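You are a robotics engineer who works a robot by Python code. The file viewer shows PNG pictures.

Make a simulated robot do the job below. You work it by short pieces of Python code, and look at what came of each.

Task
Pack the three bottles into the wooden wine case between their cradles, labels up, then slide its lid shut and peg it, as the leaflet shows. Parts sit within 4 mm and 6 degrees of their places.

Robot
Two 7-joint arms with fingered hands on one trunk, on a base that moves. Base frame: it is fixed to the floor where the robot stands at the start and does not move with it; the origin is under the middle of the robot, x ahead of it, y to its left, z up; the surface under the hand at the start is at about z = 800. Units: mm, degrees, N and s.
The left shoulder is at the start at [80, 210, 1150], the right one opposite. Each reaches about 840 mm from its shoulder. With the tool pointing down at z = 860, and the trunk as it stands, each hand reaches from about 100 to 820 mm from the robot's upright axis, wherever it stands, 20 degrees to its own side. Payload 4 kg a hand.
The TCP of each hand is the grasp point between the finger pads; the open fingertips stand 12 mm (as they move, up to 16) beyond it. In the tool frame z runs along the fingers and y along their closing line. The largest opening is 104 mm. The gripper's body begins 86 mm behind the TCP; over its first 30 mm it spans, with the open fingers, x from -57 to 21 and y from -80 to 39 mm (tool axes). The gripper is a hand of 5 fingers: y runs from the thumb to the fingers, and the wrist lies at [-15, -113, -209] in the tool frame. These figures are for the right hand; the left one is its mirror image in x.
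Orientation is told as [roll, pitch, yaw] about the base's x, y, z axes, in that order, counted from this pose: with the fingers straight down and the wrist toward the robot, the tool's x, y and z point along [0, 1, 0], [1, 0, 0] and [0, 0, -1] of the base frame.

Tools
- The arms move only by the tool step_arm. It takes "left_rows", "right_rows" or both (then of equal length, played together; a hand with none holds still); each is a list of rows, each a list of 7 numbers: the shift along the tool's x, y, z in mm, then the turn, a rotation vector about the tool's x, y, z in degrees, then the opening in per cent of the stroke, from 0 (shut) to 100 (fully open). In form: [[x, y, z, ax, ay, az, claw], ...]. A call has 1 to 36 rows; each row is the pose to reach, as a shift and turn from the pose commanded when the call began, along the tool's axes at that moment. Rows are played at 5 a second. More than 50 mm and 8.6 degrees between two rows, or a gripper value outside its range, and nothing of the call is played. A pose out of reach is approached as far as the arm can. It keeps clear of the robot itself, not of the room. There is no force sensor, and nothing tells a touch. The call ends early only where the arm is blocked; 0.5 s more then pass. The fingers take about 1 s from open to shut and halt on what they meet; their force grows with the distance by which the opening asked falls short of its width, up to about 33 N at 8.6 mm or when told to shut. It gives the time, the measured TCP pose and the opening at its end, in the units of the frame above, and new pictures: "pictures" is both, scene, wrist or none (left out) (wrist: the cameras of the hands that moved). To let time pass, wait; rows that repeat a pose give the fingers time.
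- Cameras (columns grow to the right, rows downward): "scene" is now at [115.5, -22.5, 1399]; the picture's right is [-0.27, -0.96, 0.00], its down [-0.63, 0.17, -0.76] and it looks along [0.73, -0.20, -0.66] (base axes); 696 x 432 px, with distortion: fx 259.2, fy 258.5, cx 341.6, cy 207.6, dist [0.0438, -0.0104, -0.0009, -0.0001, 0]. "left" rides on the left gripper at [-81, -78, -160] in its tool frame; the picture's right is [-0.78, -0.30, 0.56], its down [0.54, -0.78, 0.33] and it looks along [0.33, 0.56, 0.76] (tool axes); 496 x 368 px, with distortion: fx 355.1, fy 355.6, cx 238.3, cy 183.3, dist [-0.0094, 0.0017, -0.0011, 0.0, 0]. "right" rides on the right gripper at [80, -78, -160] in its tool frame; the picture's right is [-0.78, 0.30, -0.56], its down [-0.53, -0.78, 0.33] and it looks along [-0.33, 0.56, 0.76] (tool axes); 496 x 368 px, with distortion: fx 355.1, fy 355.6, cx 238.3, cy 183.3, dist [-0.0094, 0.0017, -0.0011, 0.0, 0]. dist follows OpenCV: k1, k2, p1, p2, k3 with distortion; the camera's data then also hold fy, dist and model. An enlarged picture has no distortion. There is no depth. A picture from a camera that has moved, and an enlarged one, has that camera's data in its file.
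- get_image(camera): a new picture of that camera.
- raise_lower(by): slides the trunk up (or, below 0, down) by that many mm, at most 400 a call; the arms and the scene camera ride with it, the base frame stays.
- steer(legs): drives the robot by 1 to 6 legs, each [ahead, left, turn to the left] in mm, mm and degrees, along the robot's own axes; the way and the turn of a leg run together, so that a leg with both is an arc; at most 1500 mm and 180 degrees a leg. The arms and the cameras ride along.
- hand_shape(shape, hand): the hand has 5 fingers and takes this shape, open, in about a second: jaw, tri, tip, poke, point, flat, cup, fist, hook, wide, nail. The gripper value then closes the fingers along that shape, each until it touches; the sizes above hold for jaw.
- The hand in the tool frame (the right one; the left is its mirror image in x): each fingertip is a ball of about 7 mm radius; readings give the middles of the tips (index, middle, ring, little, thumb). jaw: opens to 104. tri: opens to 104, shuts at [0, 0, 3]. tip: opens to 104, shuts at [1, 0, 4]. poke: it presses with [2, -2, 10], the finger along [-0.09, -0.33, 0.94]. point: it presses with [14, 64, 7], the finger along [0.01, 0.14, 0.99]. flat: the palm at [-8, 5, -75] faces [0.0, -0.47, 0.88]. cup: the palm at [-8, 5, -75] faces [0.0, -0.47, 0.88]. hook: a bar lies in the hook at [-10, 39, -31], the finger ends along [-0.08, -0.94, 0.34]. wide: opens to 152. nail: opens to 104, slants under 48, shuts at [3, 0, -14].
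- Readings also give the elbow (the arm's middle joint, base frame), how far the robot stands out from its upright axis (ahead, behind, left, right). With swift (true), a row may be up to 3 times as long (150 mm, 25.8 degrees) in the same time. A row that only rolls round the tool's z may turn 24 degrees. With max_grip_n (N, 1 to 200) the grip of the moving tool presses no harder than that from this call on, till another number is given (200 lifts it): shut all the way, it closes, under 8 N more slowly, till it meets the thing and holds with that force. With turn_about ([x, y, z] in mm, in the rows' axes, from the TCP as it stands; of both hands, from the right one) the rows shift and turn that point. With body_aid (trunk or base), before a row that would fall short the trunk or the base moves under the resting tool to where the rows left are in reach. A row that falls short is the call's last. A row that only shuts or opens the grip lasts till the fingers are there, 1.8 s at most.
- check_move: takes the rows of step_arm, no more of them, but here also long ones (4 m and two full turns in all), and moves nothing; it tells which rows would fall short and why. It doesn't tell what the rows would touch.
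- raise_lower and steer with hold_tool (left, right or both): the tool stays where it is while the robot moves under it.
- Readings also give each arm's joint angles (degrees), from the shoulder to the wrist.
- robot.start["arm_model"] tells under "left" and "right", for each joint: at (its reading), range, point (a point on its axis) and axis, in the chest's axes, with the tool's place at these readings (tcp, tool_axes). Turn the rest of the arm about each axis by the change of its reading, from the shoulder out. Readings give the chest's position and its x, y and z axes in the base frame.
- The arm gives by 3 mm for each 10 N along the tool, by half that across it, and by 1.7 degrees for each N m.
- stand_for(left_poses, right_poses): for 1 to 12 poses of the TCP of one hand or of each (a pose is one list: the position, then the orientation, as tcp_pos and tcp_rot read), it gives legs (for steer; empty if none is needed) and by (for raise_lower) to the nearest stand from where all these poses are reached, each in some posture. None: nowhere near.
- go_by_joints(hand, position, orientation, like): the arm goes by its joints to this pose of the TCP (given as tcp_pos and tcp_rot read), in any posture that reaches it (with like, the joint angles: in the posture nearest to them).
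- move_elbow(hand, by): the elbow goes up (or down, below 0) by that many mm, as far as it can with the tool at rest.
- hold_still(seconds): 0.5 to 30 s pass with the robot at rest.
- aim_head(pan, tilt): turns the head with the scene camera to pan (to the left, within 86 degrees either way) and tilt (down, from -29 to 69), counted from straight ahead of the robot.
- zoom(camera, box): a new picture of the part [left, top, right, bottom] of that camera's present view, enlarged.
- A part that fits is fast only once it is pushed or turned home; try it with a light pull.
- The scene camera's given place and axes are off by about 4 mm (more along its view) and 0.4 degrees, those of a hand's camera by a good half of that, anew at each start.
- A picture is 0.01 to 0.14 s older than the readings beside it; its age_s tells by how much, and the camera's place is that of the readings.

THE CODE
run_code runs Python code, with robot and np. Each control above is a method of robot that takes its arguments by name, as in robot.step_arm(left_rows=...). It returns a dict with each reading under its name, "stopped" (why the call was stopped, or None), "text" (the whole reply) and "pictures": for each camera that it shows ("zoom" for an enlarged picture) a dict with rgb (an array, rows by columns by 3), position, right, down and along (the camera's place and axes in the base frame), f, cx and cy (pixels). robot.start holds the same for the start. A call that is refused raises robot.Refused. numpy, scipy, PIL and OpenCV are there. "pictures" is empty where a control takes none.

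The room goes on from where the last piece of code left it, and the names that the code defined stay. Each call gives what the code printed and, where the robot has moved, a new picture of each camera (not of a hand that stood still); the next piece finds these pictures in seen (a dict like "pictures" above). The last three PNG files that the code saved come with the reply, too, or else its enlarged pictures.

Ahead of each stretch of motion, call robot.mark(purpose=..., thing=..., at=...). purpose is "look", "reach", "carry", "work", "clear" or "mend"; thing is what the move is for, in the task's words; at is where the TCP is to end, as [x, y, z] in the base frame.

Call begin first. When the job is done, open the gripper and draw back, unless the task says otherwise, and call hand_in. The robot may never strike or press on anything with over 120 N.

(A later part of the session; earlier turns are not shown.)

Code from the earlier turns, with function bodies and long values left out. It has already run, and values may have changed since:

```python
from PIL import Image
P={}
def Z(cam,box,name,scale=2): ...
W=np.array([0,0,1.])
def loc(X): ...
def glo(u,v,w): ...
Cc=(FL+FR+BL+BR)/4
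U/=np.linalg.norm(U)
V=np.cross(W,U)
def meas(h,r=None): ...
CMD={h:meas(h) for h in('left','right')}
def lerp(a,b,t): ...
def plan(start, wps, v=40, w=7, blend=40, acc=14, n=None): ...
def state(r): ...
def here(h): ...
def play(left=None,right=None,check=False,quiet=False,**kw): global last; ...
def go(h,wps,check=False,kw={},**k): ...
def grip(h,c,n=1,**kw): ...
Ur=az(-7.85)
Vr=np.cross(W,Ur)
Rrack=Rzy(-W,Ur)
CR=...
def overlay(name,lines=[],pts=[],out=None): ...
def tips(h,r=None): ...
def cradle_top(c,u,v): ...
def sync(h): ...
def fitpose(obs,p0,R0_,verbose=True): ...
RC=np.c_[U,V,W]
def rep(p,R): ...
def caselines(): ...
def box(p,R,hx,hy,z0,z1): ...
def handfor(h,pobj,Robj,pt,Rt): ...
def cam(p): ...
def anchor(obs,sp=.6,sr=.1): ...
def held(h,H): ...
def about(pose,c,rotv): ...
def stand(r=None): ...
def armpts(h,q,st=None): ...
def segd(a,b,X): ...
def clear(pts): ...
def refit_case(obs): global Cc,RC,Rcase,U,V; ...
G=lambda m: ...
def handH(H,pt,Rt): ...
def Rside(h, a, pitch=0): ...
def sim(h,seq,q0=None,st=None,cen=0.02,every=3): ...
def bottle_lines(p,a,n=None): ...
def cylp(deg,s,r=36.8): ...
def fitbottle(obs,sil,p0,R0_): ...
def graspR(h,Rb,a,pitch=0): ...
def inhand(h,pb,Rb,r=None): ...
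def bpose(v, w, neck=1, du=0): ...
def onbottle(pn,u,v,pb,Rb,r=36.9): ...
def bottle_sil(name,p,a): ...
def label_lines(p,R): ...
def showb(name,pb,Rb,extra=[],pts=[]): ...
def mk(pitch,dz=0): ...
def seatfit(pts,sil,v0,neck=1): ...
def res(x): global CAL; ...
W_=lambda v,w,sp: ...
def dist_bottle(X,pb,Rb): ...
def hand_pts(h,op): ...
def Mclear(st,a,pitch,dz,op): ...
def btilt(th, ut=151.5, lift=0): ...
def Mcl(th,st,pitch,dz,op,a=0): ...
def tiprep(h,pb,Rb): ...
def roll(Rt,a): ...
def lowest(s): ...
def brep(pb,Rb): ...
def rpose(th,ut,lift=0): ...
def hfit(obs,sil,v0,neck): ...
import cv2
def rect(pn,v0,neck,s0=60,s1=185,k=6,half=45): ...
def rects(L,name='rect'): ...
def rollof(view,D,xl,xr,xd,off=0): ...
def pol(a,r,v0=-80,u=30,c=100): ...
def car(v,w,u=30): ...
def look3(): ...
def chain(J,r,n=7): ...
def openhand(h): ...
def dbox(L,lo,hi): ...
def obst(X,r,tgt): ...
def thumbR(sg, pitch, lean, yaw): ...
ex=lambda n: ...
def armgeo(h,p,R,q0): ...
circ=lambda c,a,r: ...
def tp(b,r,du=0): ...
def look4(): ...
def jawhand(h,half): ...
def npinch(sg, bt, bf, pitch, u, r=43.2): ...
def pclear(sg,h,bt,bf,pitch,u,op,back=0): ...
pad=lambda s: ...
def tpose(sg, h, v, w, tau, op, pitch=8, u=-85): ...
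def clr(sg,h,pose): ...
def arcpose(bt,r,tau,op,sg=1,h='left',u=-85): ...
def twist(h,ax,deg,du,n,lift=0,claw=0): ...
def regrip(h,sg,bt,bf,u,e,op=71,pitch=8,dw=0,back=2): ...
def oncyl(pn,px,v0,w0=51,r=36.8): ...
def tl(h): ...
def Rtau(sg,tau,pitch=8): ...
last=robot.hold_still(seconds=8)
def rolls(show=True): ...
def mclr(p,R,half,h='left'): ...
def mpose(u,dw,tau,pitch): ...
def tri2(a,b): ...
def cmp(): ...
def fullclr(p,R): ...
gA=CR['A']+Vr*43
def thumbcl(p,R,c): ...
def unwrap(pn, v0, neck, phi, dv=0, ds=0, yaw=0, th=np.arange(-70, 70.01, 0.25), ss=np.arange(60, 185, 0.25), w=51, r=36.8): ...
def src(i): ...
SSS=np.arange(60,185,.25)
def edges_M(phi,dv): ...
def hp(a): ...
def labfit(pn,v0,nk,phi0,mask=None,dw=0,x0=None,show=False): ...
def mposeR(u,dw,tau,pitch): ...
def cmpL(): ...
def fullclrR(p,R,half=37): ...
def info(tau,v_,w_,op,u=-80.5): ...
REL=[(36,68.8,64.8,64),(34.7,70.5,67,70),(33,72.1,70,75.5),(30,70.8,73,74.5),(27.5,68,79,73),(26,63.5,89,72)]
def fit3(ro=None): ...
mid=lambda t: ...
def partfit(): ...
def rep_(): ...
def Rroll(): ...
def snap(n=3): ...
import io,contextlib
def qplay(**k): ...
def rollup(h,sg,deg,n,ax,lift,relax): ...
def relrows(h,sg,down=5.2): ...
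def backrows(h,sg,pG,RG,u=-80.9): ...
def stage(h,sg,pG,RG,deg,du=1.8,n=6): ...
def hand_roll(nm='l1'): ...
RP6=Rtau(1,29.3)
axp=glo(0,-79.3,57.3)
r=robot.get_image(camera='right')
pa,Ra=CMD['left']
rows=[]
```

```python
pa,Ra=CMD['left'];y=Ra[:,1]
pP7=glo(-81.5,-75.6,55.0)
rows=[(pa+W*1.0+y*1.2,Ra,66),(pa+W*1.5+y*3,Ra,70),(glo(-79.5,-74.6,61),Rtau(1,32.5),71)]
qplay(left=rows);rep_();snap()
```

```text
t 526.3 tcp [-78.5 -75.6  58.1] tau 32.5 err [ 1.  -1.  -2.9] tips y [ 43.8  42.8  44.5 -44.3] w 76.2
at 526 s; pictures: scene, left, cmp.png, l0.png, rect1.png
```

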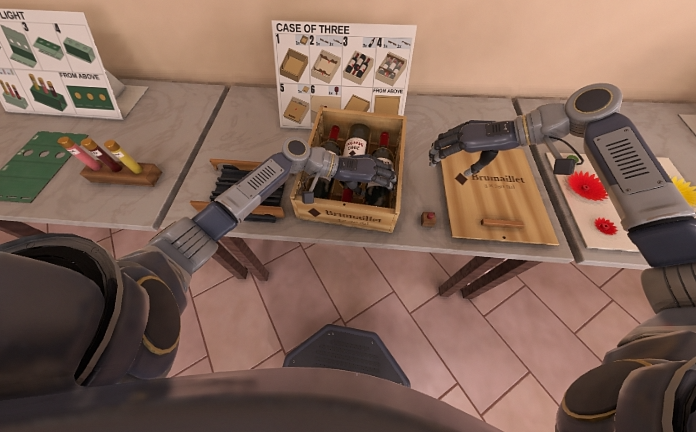

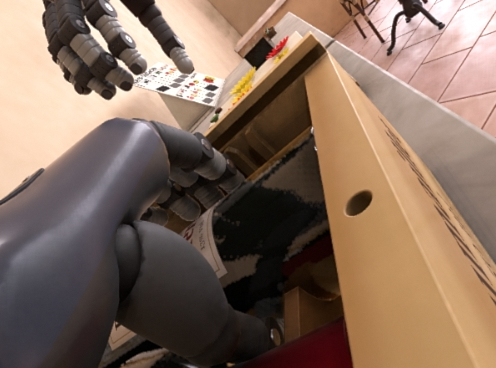

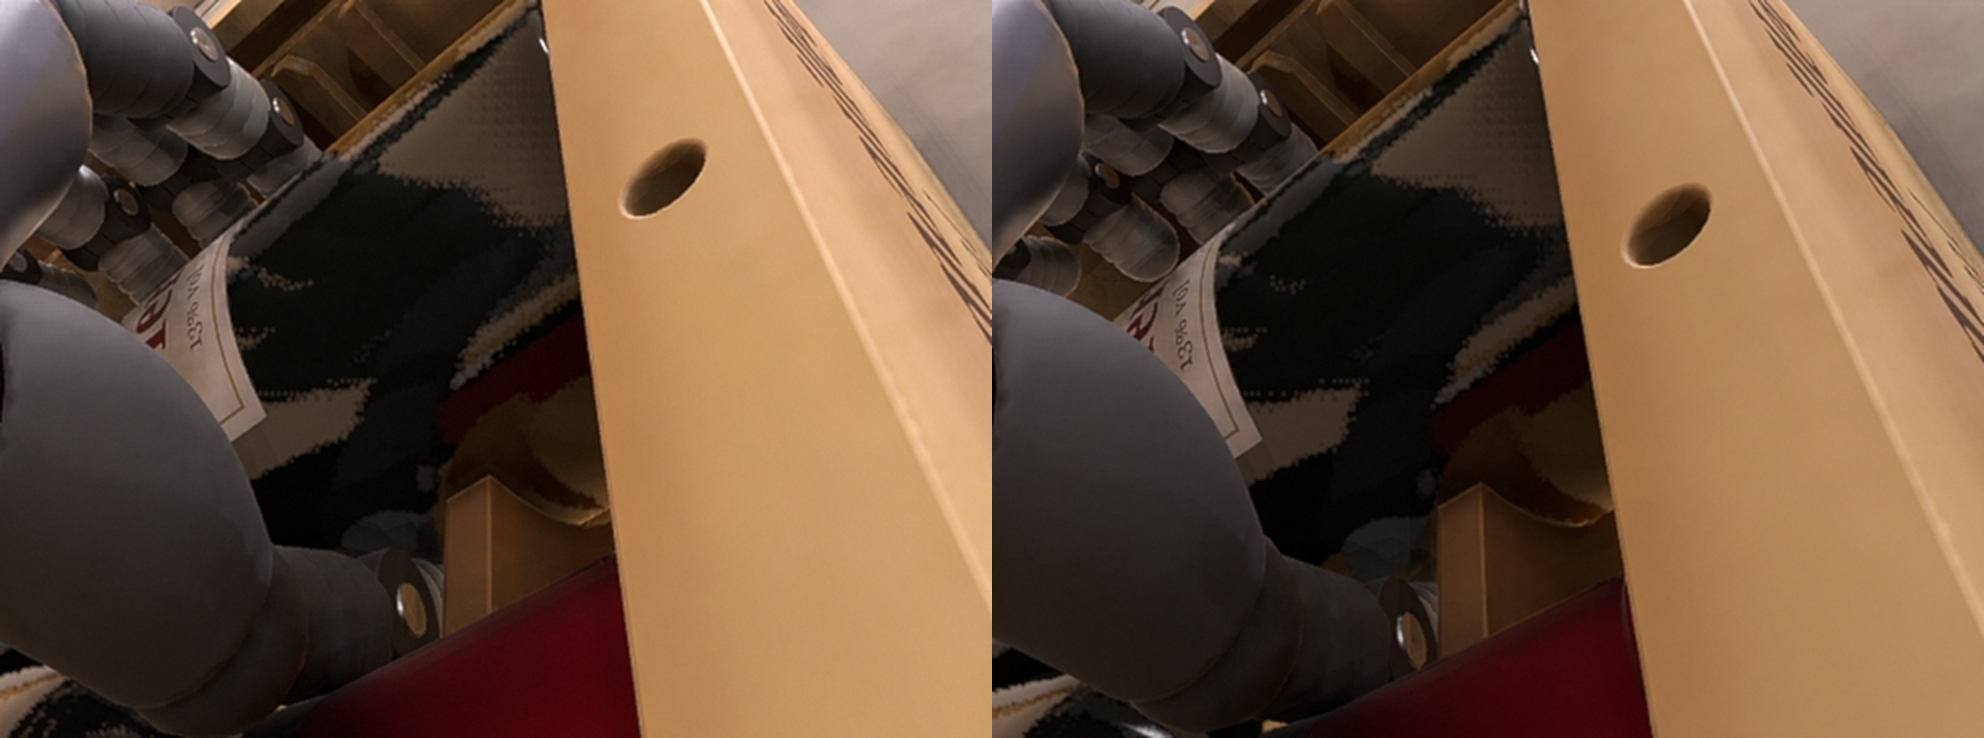

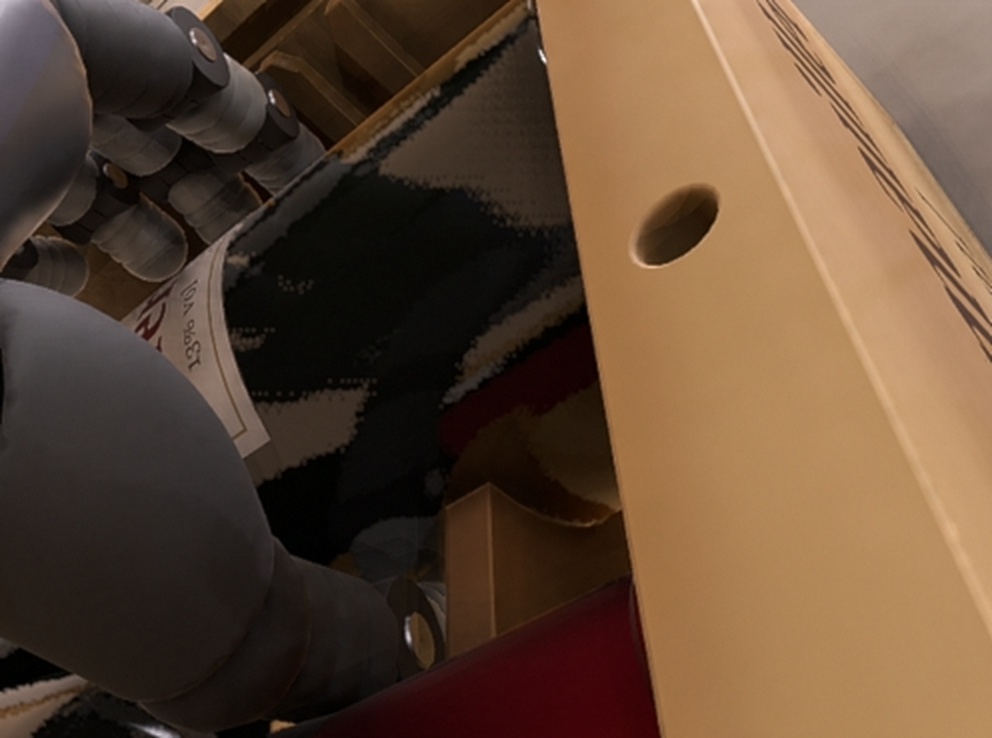

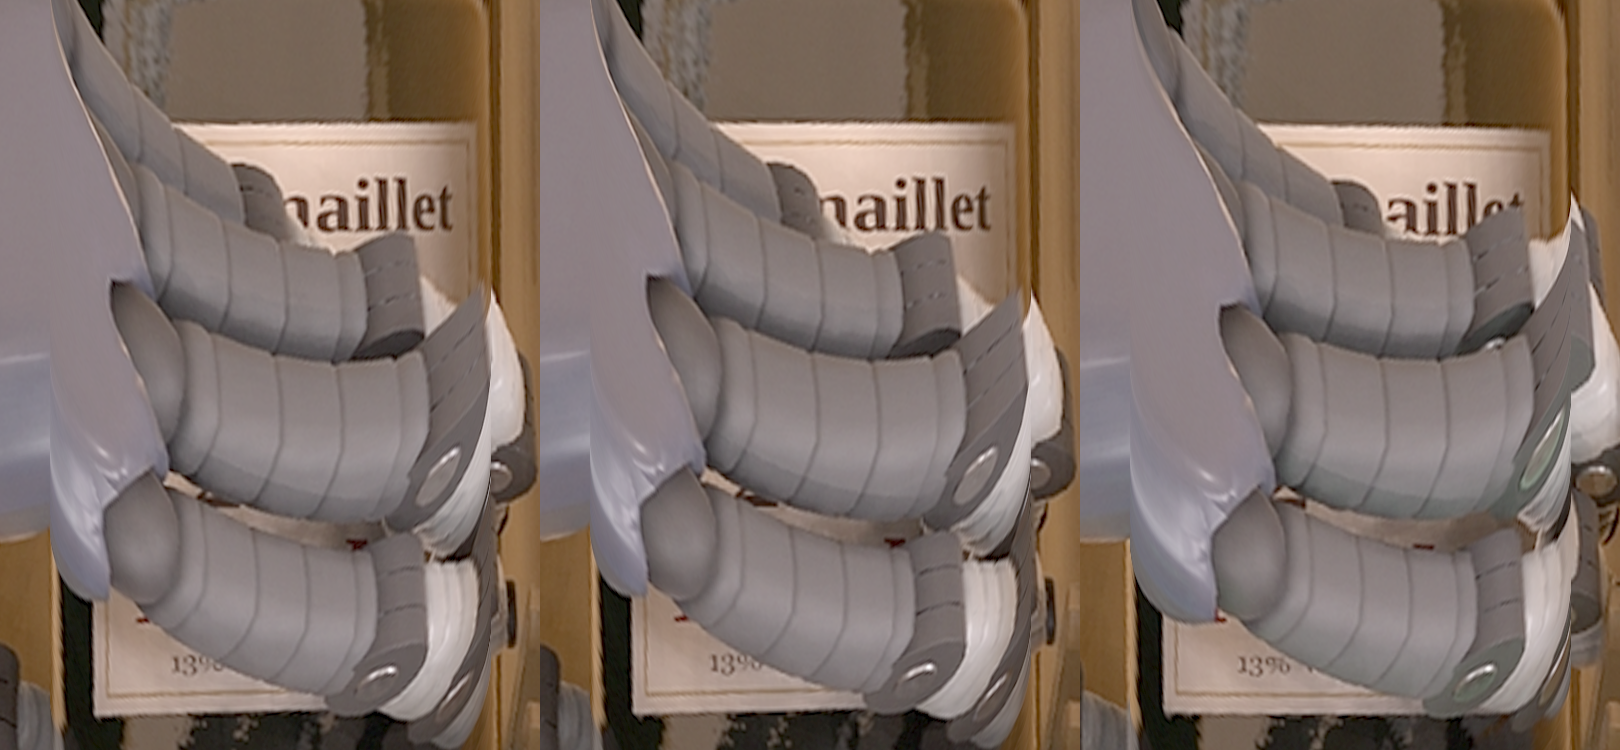

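```python
print(REL)
import itertools
def info2(tau,v_,w_,op,u=-80,vb=79.3):
    p=glo(u,v_,w_);R=Rtau(-1,tau);h=op*.52+7
    X,r,idx=jawhand('right',h);X=X@R.T+p
    dM=(dist_bottle(X,*bpose(0,51,-1))-r).min();dL=dist_bottle(X,*bpose(vb,51,1))-r;L=(X-Cc)@RC;dw=(dbox(L,(-170,122.8,0),(170,133,110.2))-r).min()
    return np.array([dM,dw,dL[idx==0].min(),dL[(idx>0)&(idx<5)].min()])
print('now',info2(32.5,75.6,58.1,71,-78.5))
for w_ in (61,64,68,73,79,86,95):
    best=max(((min(info2(t,v,w_,op,-81)*[1.5,1.5,1,1]),t,v,op) for t in np.arange(25,34,2) for v in np.arange(62,78,1.) for op in (70,72,74,76,78)))
    print(w_,np.round(best,1),info2(best[1],best[2],w_,best[3],-81))
```

```text
[(36, 68.8, 64.8, 64), (34.7, 70.5, 67, 70), (33, 72.1, 70, 75.5), (30, 70.8, 73, 74.5), (27.5, 68, 79, 73), (26, 63.5, 89, 72)]
now [-1.1  0.6 -0.3  0.3]
61 [ 0.9 29.  74.  72. ] [1.  0.6 1.2 1.1]
64 [ 1.5 27.  73.  72. ] [1.8 1.  1.8 2. ]
68 [ 2.6 25.  71.  72. ] [1.9 1.7 3.8 2.6]
73 [ 4.1 25.  70.  72. ] [2.8 2.7 4.6 5.5]
79 [ 5.8 25.  68.  70. ] [3.9 5.7 6.2 8. ]
86 [ 8.1 25.  67.  70. ] [ 5.4  7.4  8.7 13.4]
95 [12.6 25.  66.  70. ] [ 8.5  8.4 12.7 20.9]
at 526 s; pictures: none, as the robot has not moved
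```

```python
OUT=[(30.7,75,59.5,71.5),(29,74,61.2,72),(27,73,64,72),(25.3,71,68,72),(25,69.7,74,72),(25,67.5,84,71),(24,64.5,100,70),(21,58,122,66)]
robot.mark(purpose="clear",thing="right-hand bottle",at=list(map(float,glo(-82,-58,124))))
qplay(left=[(glo(-81.8,-v_+.8,w_+2.4),Rtau(1,t),op) for t,v_,w_,op in OUT]);rep_();snap()
print(gA,CR,loc(gA))
```

```text
t 529.0 tcp [-79.6 -56.9 125.1] tau 20.8 err [2.2 0.3 0.7] tips y [ 40.9  42.   42.3 -41.7] w 67.3
[598.4 185.  850.8] {'A': array([592.5, 142.4, 850.8]), 'B': array([642.1, 135.5, 850.8]), 'C': array([691. , 128.6, 850.8]), 'D': array([740.4, 122. , 850.8])} [-186.9  331.5   50.3]
at 529 s; pictures: scene, left, cmp.png, l0.png, rect1.png
```

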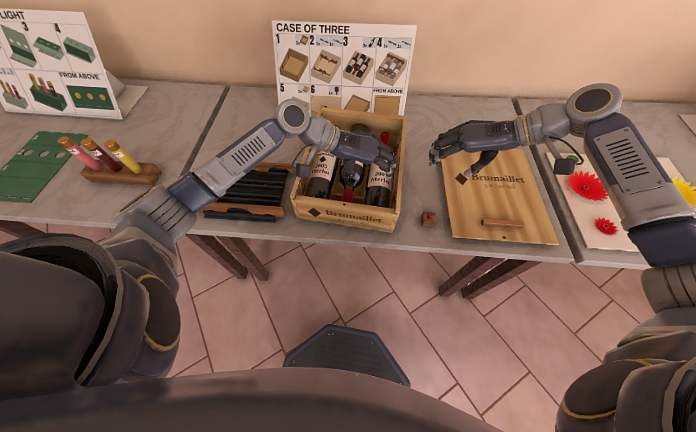

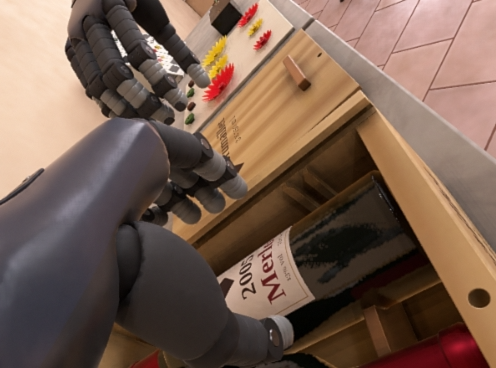

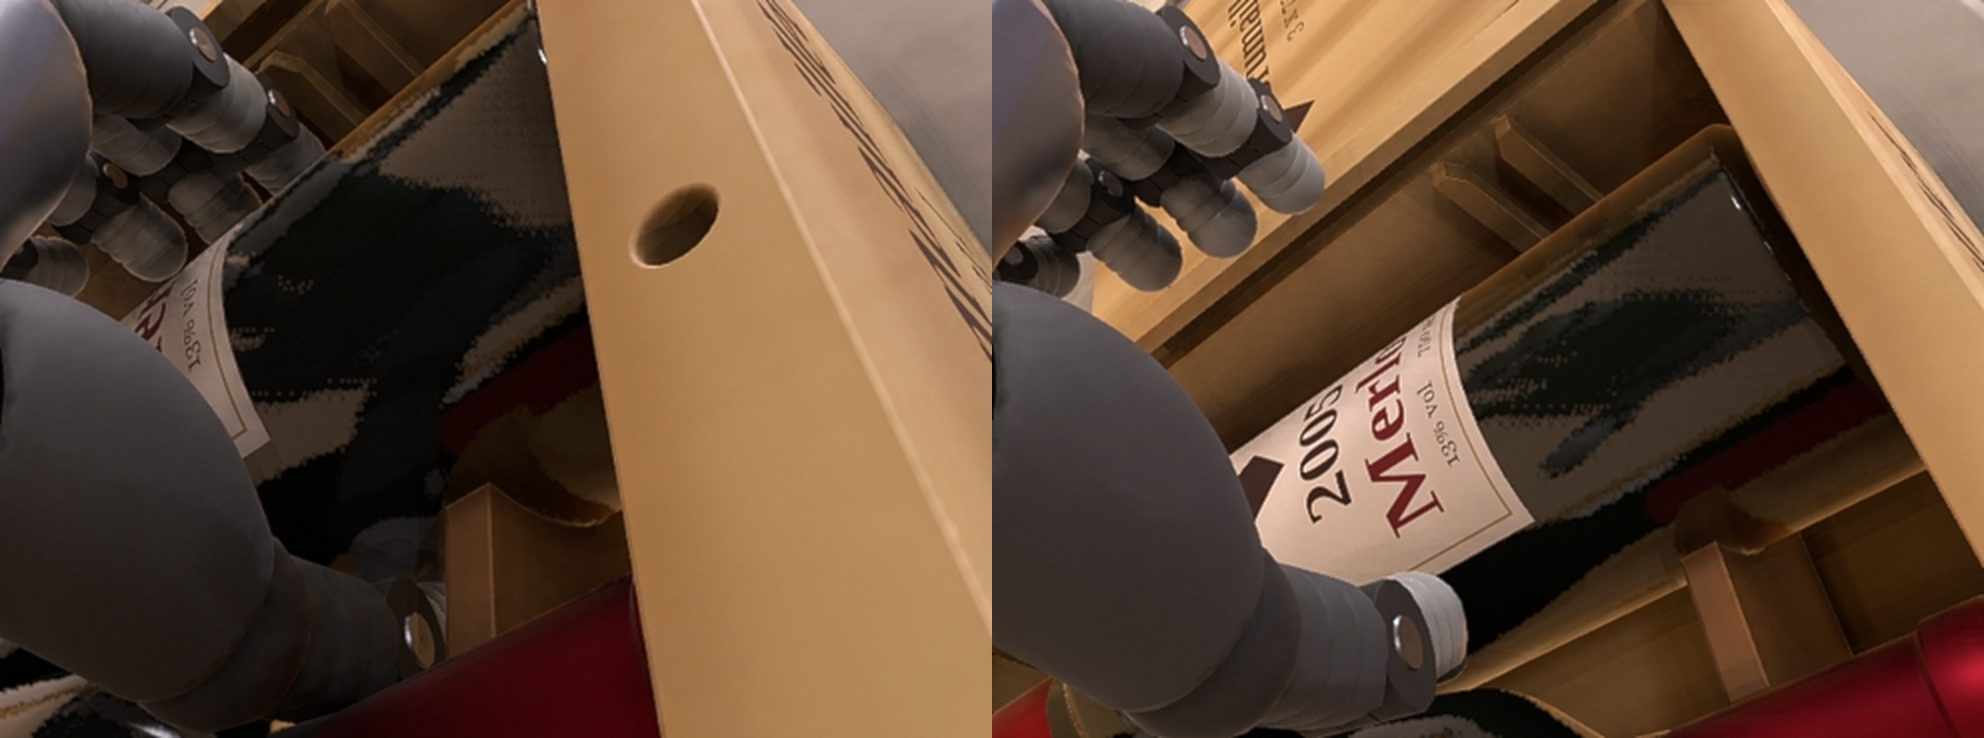

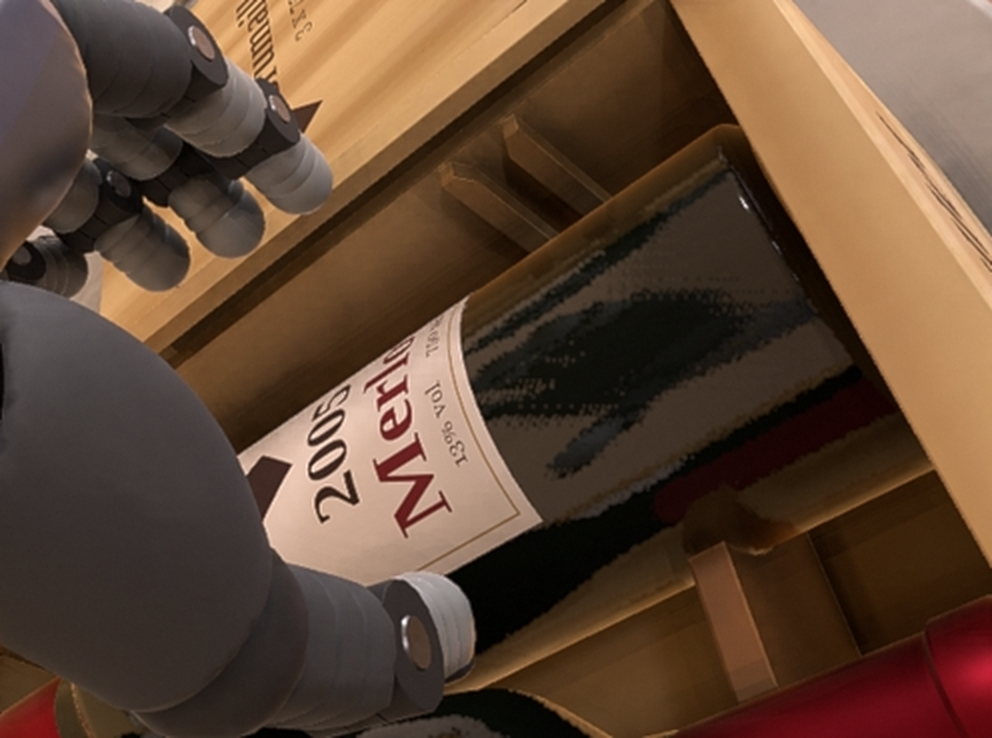

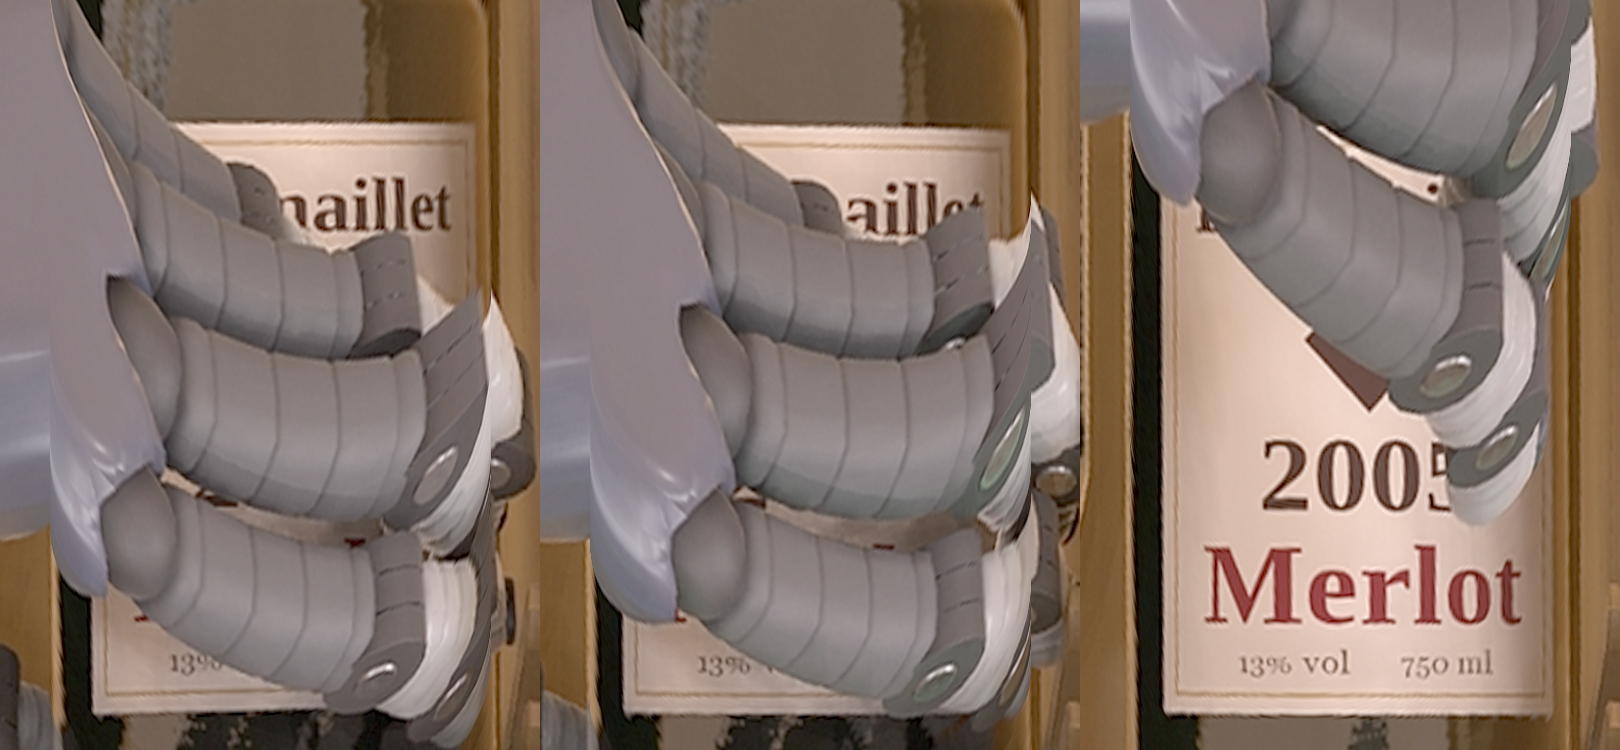

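```python
np.set_printoptions(precision=2,suppress=True)
def pfit(which,x0s=None):
    B={'L':('s2',[305,135,350,195],80,1),'M':('s3',[335,120,380,180],0,-1),'R':('s4',[358,140,403,200],-80,1)}
    out={}
    for k,x0 in which.items():
        pn,box,v0,nk=B[k];r=robot.zoom(camera='scene',box=box);P[pn]=r['pictures']['zoom'];P[pn]['s']=2
        for it in range(2):
            a=unwrap(pn,v0,nk,x0[0],dv=x0[1],ds=x0[2]);lab=(a[...,0]-a[...,2]>0.13*a[...,0])&(a.mean(2)>105)
            lab=cv2.morphologyEx(lab.astype('uint8'),cv2.MORPH_CLOSE,np.ones((25,25),'uint8'));lab=cv2.erode(lab,np.ones((17,17),'uint8')).astype(bool)
            x0,e=labfit(pn,v0,nk,x0[0],mask=lab&((SSS<x0s)[:,None] if x0s else True),x0=list(x0))
        out[k]=(x0,e,int(lab.sum()))
    print('t',last['time'],out);return out
pfit({'R':[0,.8,-1.4,0],'L':[6.5,1,0,0]},118)
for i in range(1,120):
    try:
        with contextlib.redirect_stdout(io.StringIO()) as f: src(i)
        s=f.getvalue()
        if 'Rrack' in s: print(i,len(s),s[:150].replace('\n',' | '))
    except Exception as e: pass
```

```text
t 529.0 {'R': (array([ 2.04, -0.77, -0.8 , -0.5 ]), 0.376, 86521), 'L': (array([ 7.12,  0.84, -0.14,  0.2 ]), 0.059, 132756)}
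at 529 s; pictures: 980_zoom.png, 981_zoom.png
```

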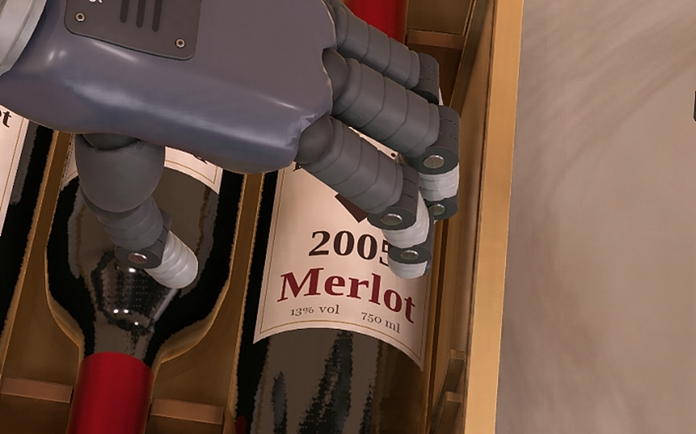

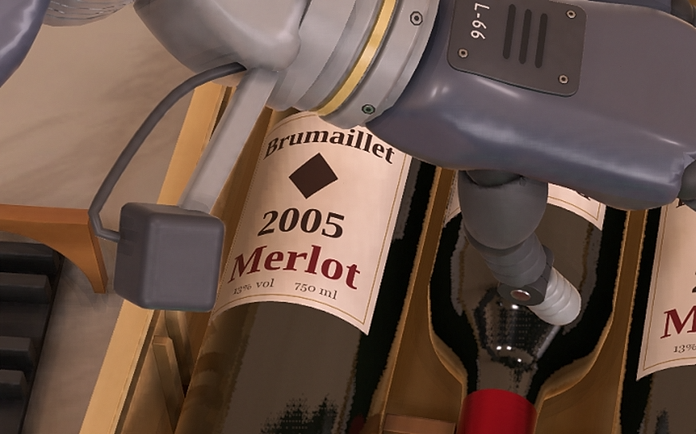

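```python
import linecache
ks=sorted([k for k in linecache.cache if k.startswith('code')],key=lambda k:int(k[4:]))
p0,Ra=CMD['left']
w1=[(p0+V*45+W*35,lerp((p0,Ra,0),(p0,Rrack,0),0.12)[1],60),(gA+W*115-Vr*110,lerp((p0,Ra,0),(p0,Rrack,0),0.75)[1],35),(gA+W*45,Rrack,27)]
sl=plan(here('left'),w1,v=42,w=8,blend=45,acc=18)
sync('right')
wr=[(glo(-68,-30,165),Rtau(-1,18,6),70),(glo(-80,56,130),Rtau(-1,21),70),(glo(-81,64.5,100),Rtau(-1,24),71),(glo(-81,67.5,86),Rtau(-1,25),71,15)]
sr=[here('right')]*3+plan(here('right'),wr,v=40,w=8,blend=35,acc=16)
print(len(sl),len(sr))
for i in range(max(len(sl),len(sr))):
    a=sl[min(i,len(sl)-1)];b=sr[min(i,len(sr)-1)]
    XA,ra,_=jawhand('left',a[2]*.52+7);XB,rb,_=jawhand('right',b[2]*.52+7);XA=XA@a[1].T+a[0];XB=XB@b[1].T+b[0]
    d=(np.linalg.norm(XA[:,None]-XB[None],axis=2)-ra[:,None]-rb[None]).min()
    print(i,loc(a[0]).round(),loc(b[0]).round(),round(d),round(min(obst(XA,ra,None).values())),round(min(obst(XB,rb,None).values()),1))
play(left=sl,right=sr,check=True)
```

```text
15 14
0 [-82. -49. 131.] [ -58. -236.  163.] 87 32 77.8
1 [-82. -29. 146.] [ -58. -236.  163.] 106 46 77.8
2 [-87.  -1. 159.] [ -58. -236.  163.] 136 60 77.8
3 [-98.  28. 160.] [ -58. -225.  163.] 159 54 71.0
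4 [-110.   57.  161.] [ -60. -200.  163.] 167 47 58.7
5 [-122.   87.  162.] [ -61. -162.  164.] 163 35 55.3
6 [-134.  116.  163.] [ -63. -123.  164.] 159 36 42.3
7 [-146.  145.  163.] [-65. -84. 164.] 156 46 31.4
8 [-158.  174.  164.] [-67. -45. 164.] 152 52 45.6
9 [-169.  203.  164.] [-71.  -7. 155.] 149 69 49.9
10 [-177.  235.  155.] [-76.  28. 141.] 149 92 37.0
11 [-181.  268.  136.] [-80.  58. 120.] 155 116 21.8
12 [-184.  300.  115.] [-81.  65.  96.] 182 96 8.4
13 [-186.  323.  101.] [-81.  67.  86.] 203 82 5.3
14 [-187.  332.   95.] [-81.  67.  86.] 212 76 5.3
15 rows; every row is in reach
left fingertips at the last pose, as now bent (base frame): [[639.0, 172.0, 891.0], [642.0, 189.0, 891.0], [645.0, 206.0, 895.0], [649.0, 221.0, 909.0], [558.0, 190.0, 892.0]]
right fingertips at the last pose, as now bent (base frame): [[646.0, -53.0, 902.0], [662.0, -57.0, 904.0], [678.0, -62.0, 910.0], [688.0, -71.0, 925.0], [633.0, -133.0, 865.0]]
at 529 s; pictures: scene
```

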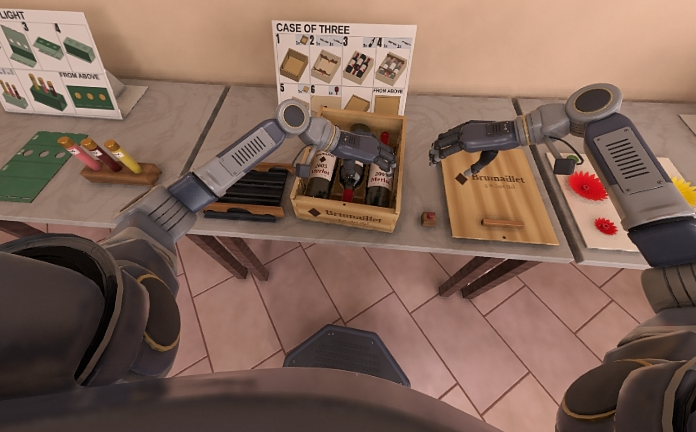

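```python
wr=[(glo(-68,-30,165),Rtau(-1,18,6),70),(glo(-80,56,130),Rtau(-1,21),70),(glo(-81,64.5,100),Rtau(-1,24),71,22),(glo(-81,67.5,86),Rtau(-1,25),71,11)]
sr=[here('right')]*2+plan(here('right'),wr,v=40,w=8,blend=35,acc=16)
robot.mark(purpose="reach",thing="left bottle (its label), and the upper cradle for the far end",at=list(map(float,glo(-81,67.5,86))))
qplay(left=sl,right=sr)
def repR():
    p,R=meas('right');print('t',last['time'],'tcp',loc(p).round(1),'tau',round(np.degrees(np.arcsin(R[2,1])),1),'err',((p-CMD['right'][0])@RC).round(1),'tips y',np.array(last['right_fingertips'])[[0,1,2,4],1],'w',last['right_width'])
IML=[]
def snapR(n=3):
    Z('scene',[305,135,350,195],'s2');im,va,D=rect('s2',80,1);IML.append((255*(im/255.)**.6).astype('uint8'))
    Z('right',[76,130,316,368],'r1')
    try: Image.fromarray(np.hstack([np.array(Image.open('r0.png')),np.array(Image.open('r1.png'))])).save('cmp.png')
    except Exception as e: print(e)
    Image.open('r1.png').save('r0.png');Image.fromarray(np.hstack(IML[-n:])).save('rect1.png')
repR();print(((meas('left')[0]-CMD['left'][0])@RC).round(1))
pfit({'R':[0,.8,-1.4,0]},118)
Z('left',[170,120,496,368],'l3');overlay('l3',[cradle_top(CR[k],Ur,Vr) for k in 'AD'],tips('left'))
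snapR()
```

```text
t 533.0 tcp [-79.7  70.7  87.6] tau 25.3 err [1.3 3.2 1.6] tips y [ 42.9  42.7  44.1 -44.8] w 73.1
[ 2.  -1.7  0.5]
t 533.0 {'R': (array([ 2.92, -1.41, -2.94, -0.23]), 0.367, 155080)}
at 533 s; pictures: scene, right, left, cmp.png, r0.png, rect1.png
```

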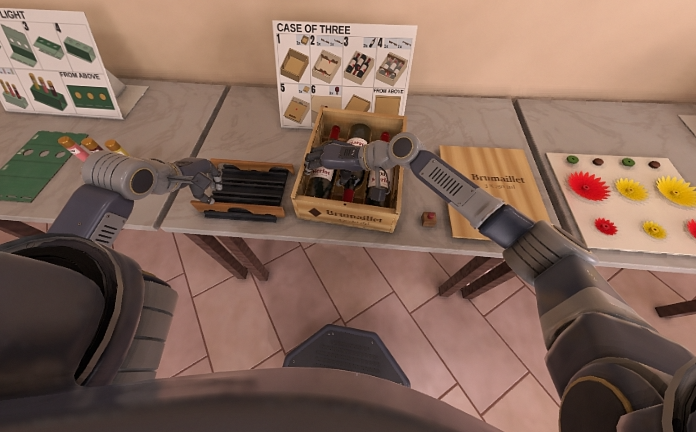

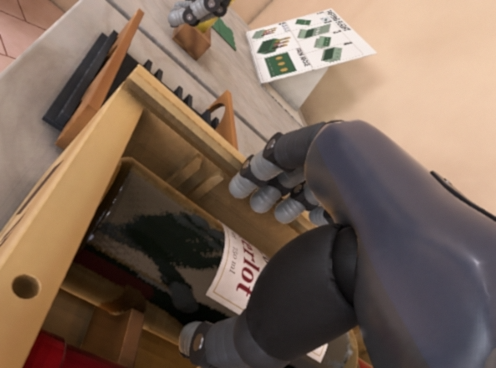

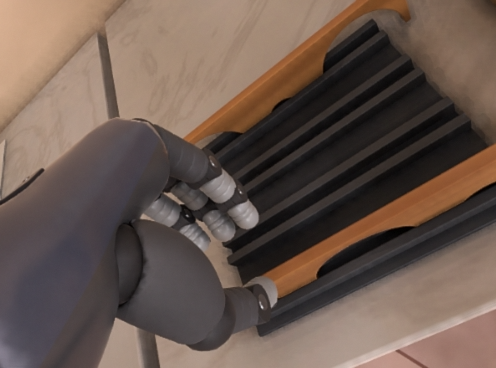

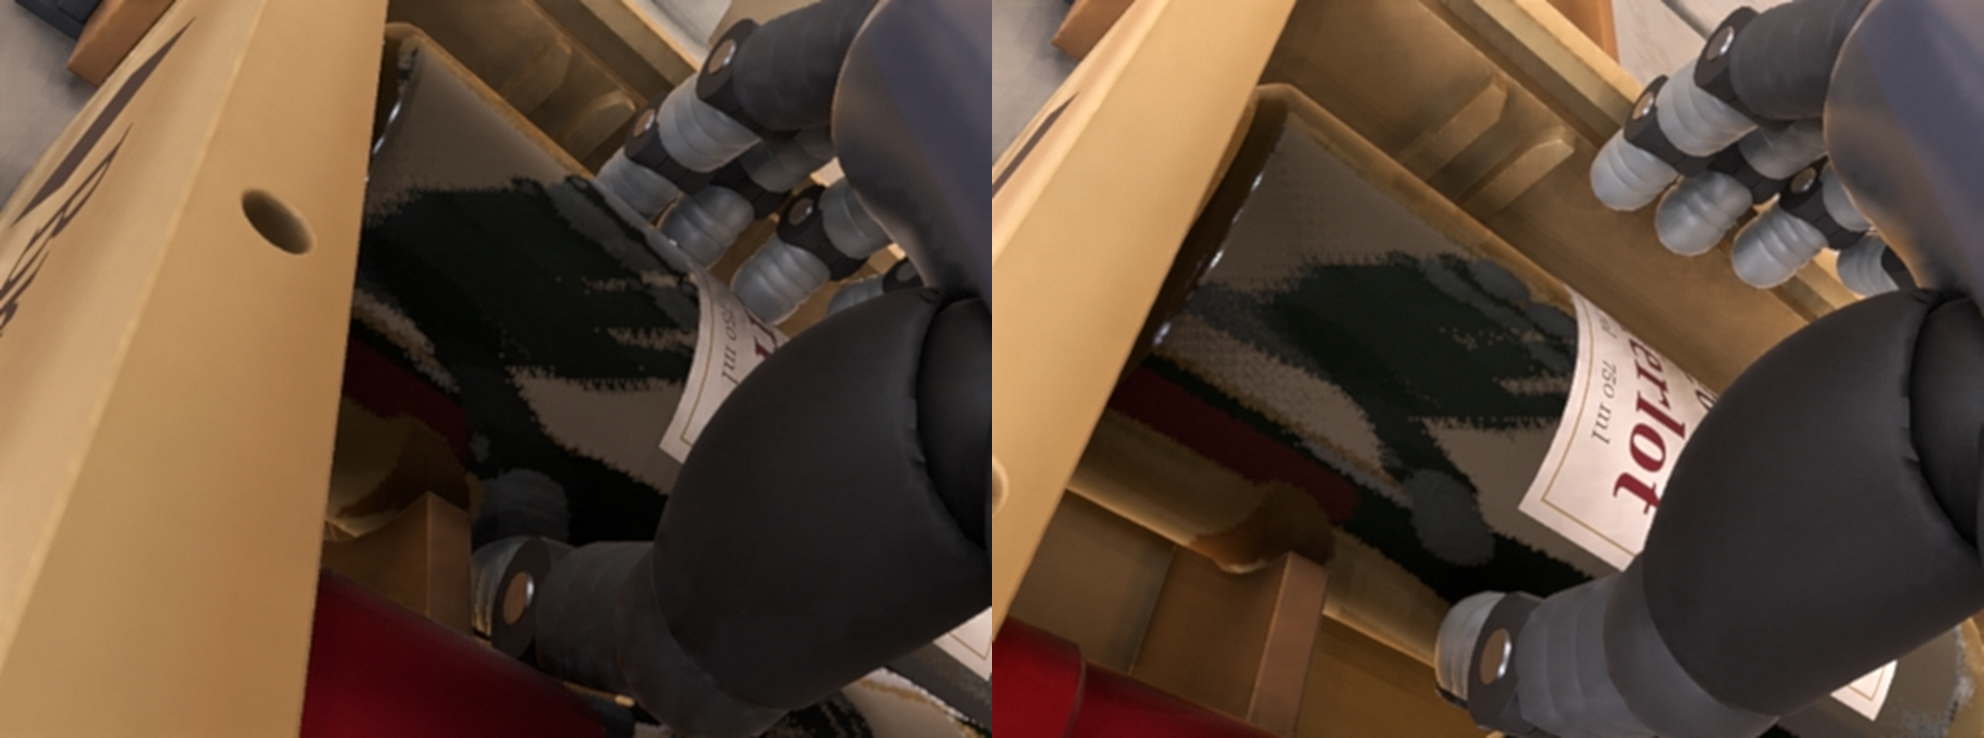

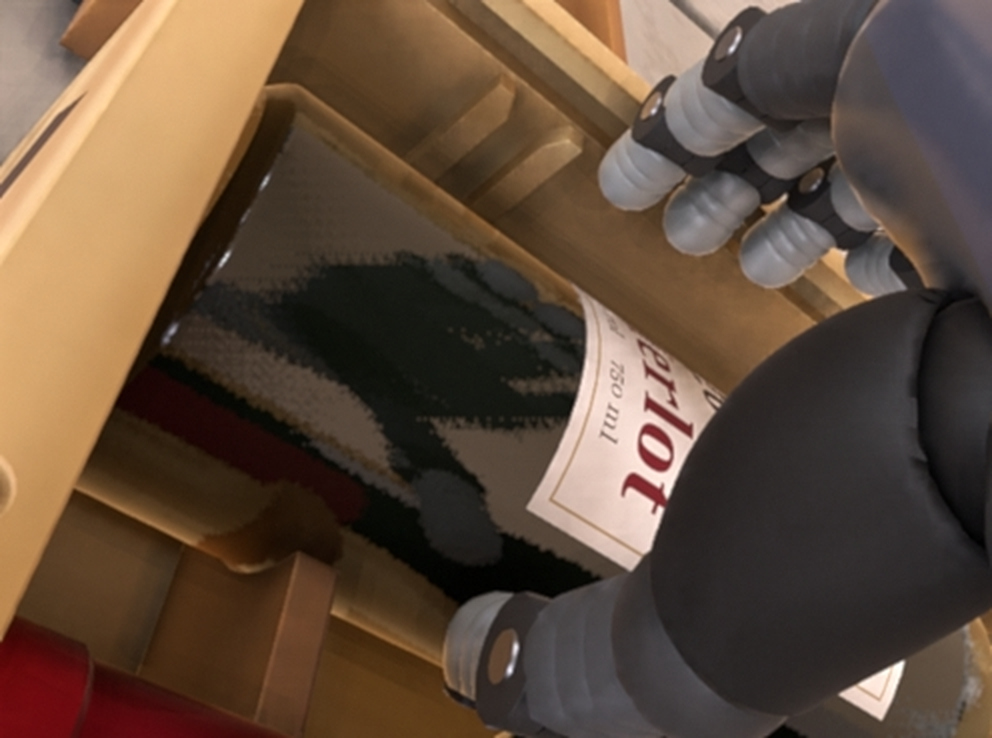

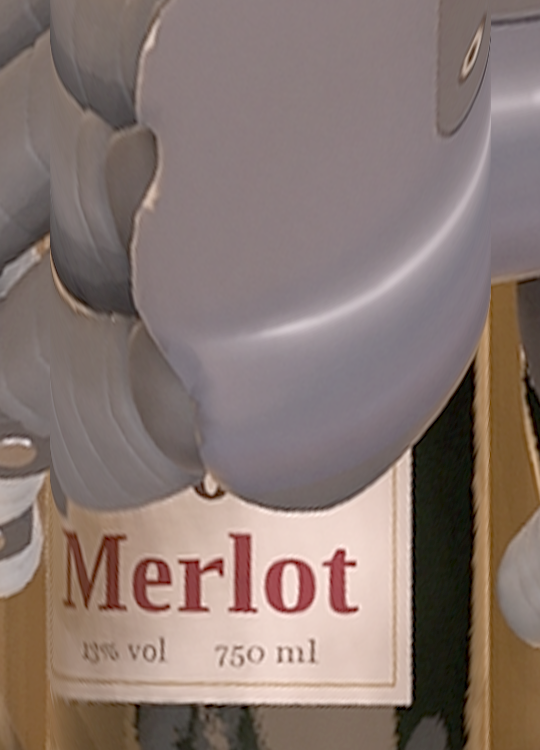

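```python
Z('scene',[358,140,403,200],'s4');im,va,D=rect('s4',-80,1);Image.fromarray((255*(im/255.)**.6).astype('uint8')).save('a.png')
Z('scene',[185,140,305,230],'s2');overlay('s2',[cradle_top(CR[k],Ur,Vr) for k in 'AD'],tips('left'))
overlay('l3',[cradle_top(CR[k],Ur,Vr) for k in 'AD'],tips('left'))
print(np.array(last['left_fingertips']))
```

```text
[[ -5.8  20.4   4.1]
 [ 11.2  22.1   3.5]
 [ 27.   22.3  -0.3]
 [ 42.2  24.4 -12.1]
 [ -0.2 -22.2   3.2]]
at 533 s; pictures: a.png, s2.png, l3.png
```

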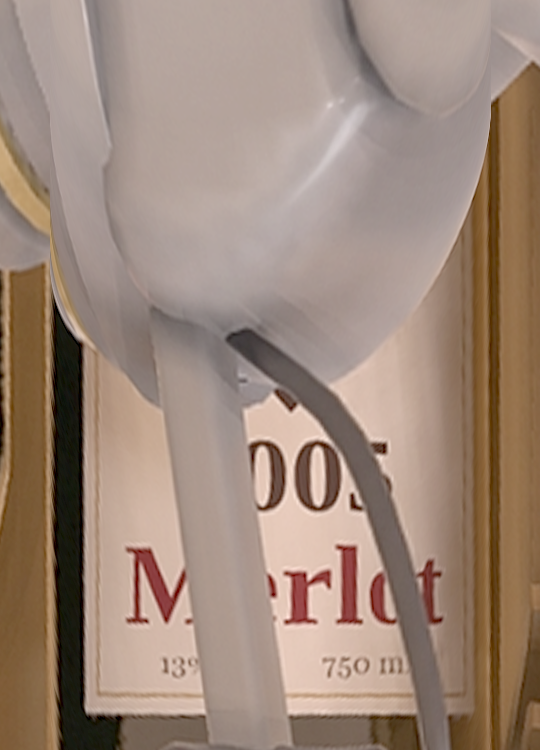

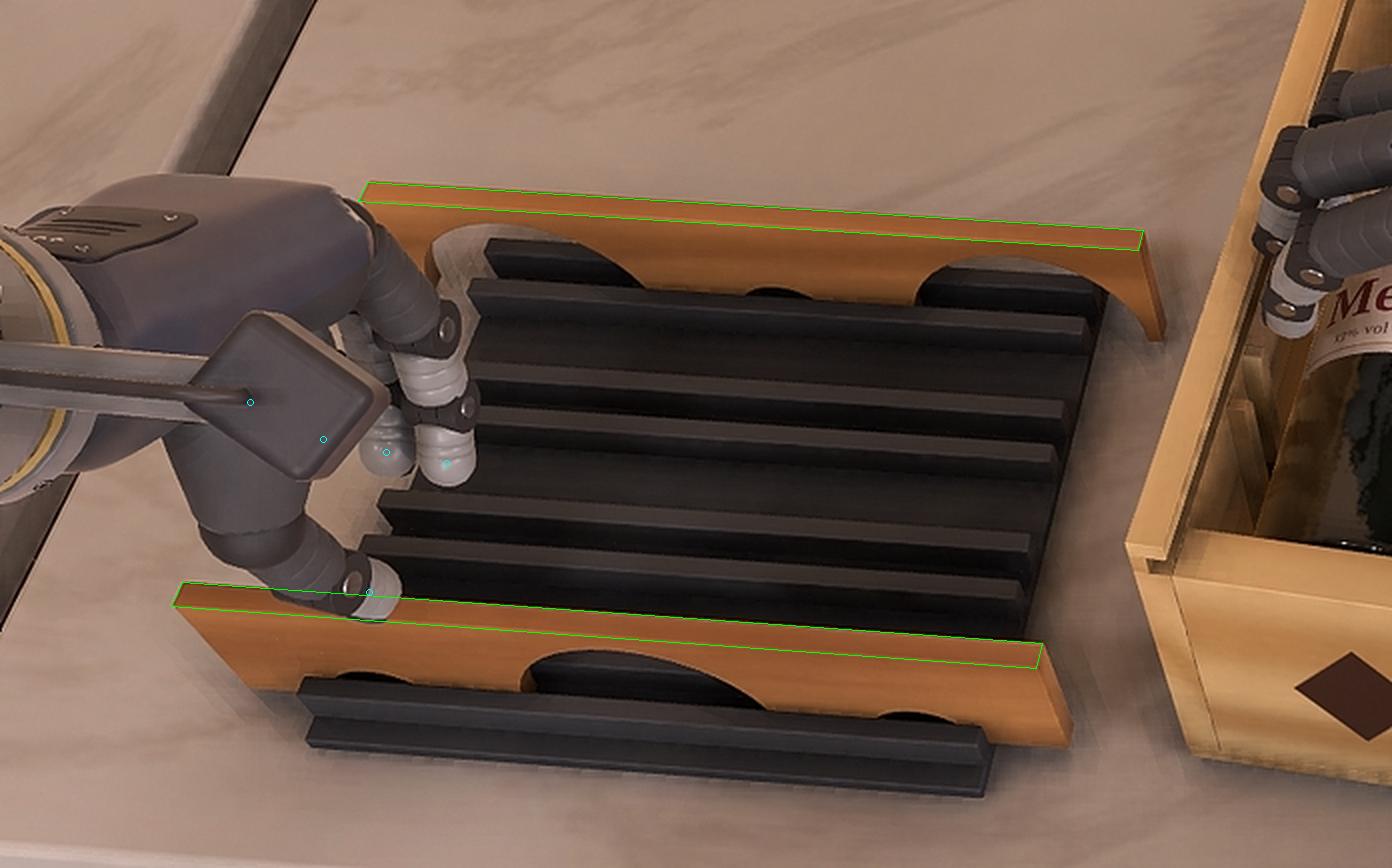

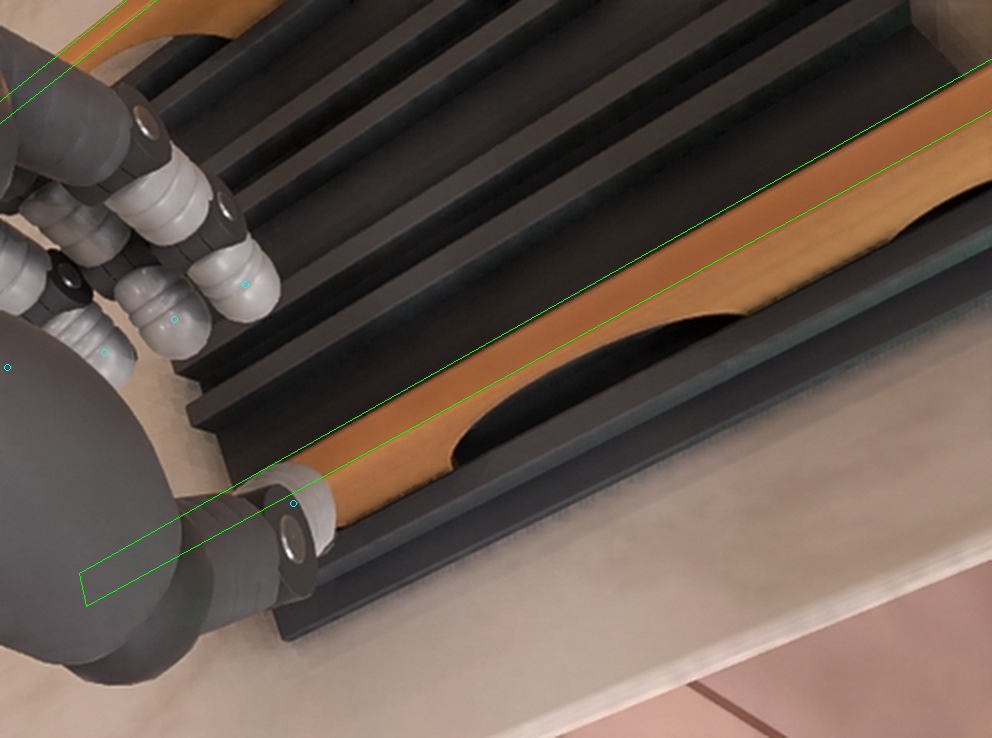

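```python
np.set_printoptions(precision=1,suppress=True)
for tau in (29.3,30.3,31.3):
  for v_,w_ in ((74.5,57.5),(75,56.7),(76,56),(76.5,55)):
    a=info2(tau,v_,w_,68,-80.5,80.85);print(tau,v_,w_,a,round(a[1]+.7*a[3],1),info(tau,v_-.85,w_,62)[4:])
a=info2(29.3,73.5,56.7,68,-80,79.3);print('R good',a,a[1]+.7*a[3]);a=info2(29.5,75.2,57.7,68,-80,79.3);print('R good open',a,a[1]+.7*a[3])
```

```text
29.3 74.5 57.5 [ 0.7  2.   1.2 -3.8] -0.7 [21. 37.]
29.3 75 56.7 [ 0.8  1.5  1.1 -3.9] -1.3 [22.2 35.6]
29.3 76 56 [ 1.3  0.5  0.4 -3.7] -2.1 [23.6 33.8]
29.3 76.5 55 [ 1.3 -0.   0.4 -3.9] -2.8 [25.2 32.1]
30.3 74.5 57.5 [ 0.3  2.3  1.1 -3.6] -0.2 [21.9 38.1]
30.3 75 56.7 [ 0.3  1.8  1.  -3.8] -0.9 [23.1 36.6]
30.3 76 56 [ 0.8  0.8  0.3 -3.5] -1.7 [24.6 34.9]
30.3 76.5 55 [ 0.8  0.3  0.3 -3.8] -2.4 [26.1 33.2]
31.3 74.5 57.5 [-0.3  2.6  1.  -3.5] 0.2 [22.8 39.1]
31.3 75 56.7 [-0.2  2.1  0.8 -3.7] -0.4 [24.1 37.7]
31.3 76 56 [ 0.3  1.1  0.2 -3.4] -1.3 [25.5 35.9]
31.3 76.5 55 [ 0.1  0.6  0.2 -3.7] -2.0 [27.1 34.2]
R good [-0.7  3.   1.  -3.9] 0.26048002918392266
R good open [ 1.   1.4 -0.9 -1.9] -0.00042487586482509165
at 533 s; pictures: none, as the robot has not moved
```

```python
np.set_printoptions(precision=2,suppress=True)
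eR=np.array([1.3,3.0,1.6]);eL=(meas('left')[0]-CMD['left'][0])
IN=[(25,68.5,79,71),(25.3,70.3,72.5,72),(26.8,72.2,66.5,72),(28.6,73.8,62,71),(30,75,58.3,69.5),(30.5,75.7,55.2,68),(30.5,75.7,55.2,67)]
sr=[(glo(*(np.array([-80.8,v_,w_])-eR)),Rtau(-1,t-.2),op) for t,v_,w_,op in IN]
gAg=gA-11*W+.5*Ur-eL
sl=plan(here('left'),[(gAg,Rrack,24)],v=16,n=7)
print(len(sl))
robot.mark(purpose="reach",thing="left bottle's heel, and the upper cradle for the far end",at=list(map(float,glo(-80.8,75.5,56))))
qplay(left=sl,right=sr);repR();print(((meas('left')[0]-(gA-11*W))@np.c_[Ur,Vr,W]).round(1))
Z('left',[170,120,496,368],'l3');snapR()
```

```text
7
t 534.9 tcp [-83.1  75.1  58.1] tau 30.6 err [-1.   2.4  4.5] tips y [ 41.5  42.   41.5 -40. ] w 67.5
[-1.   1.1 -0.5]
at 535 s; pictures: scene, right, left, cmp.png, r0.png, rect1.png
```

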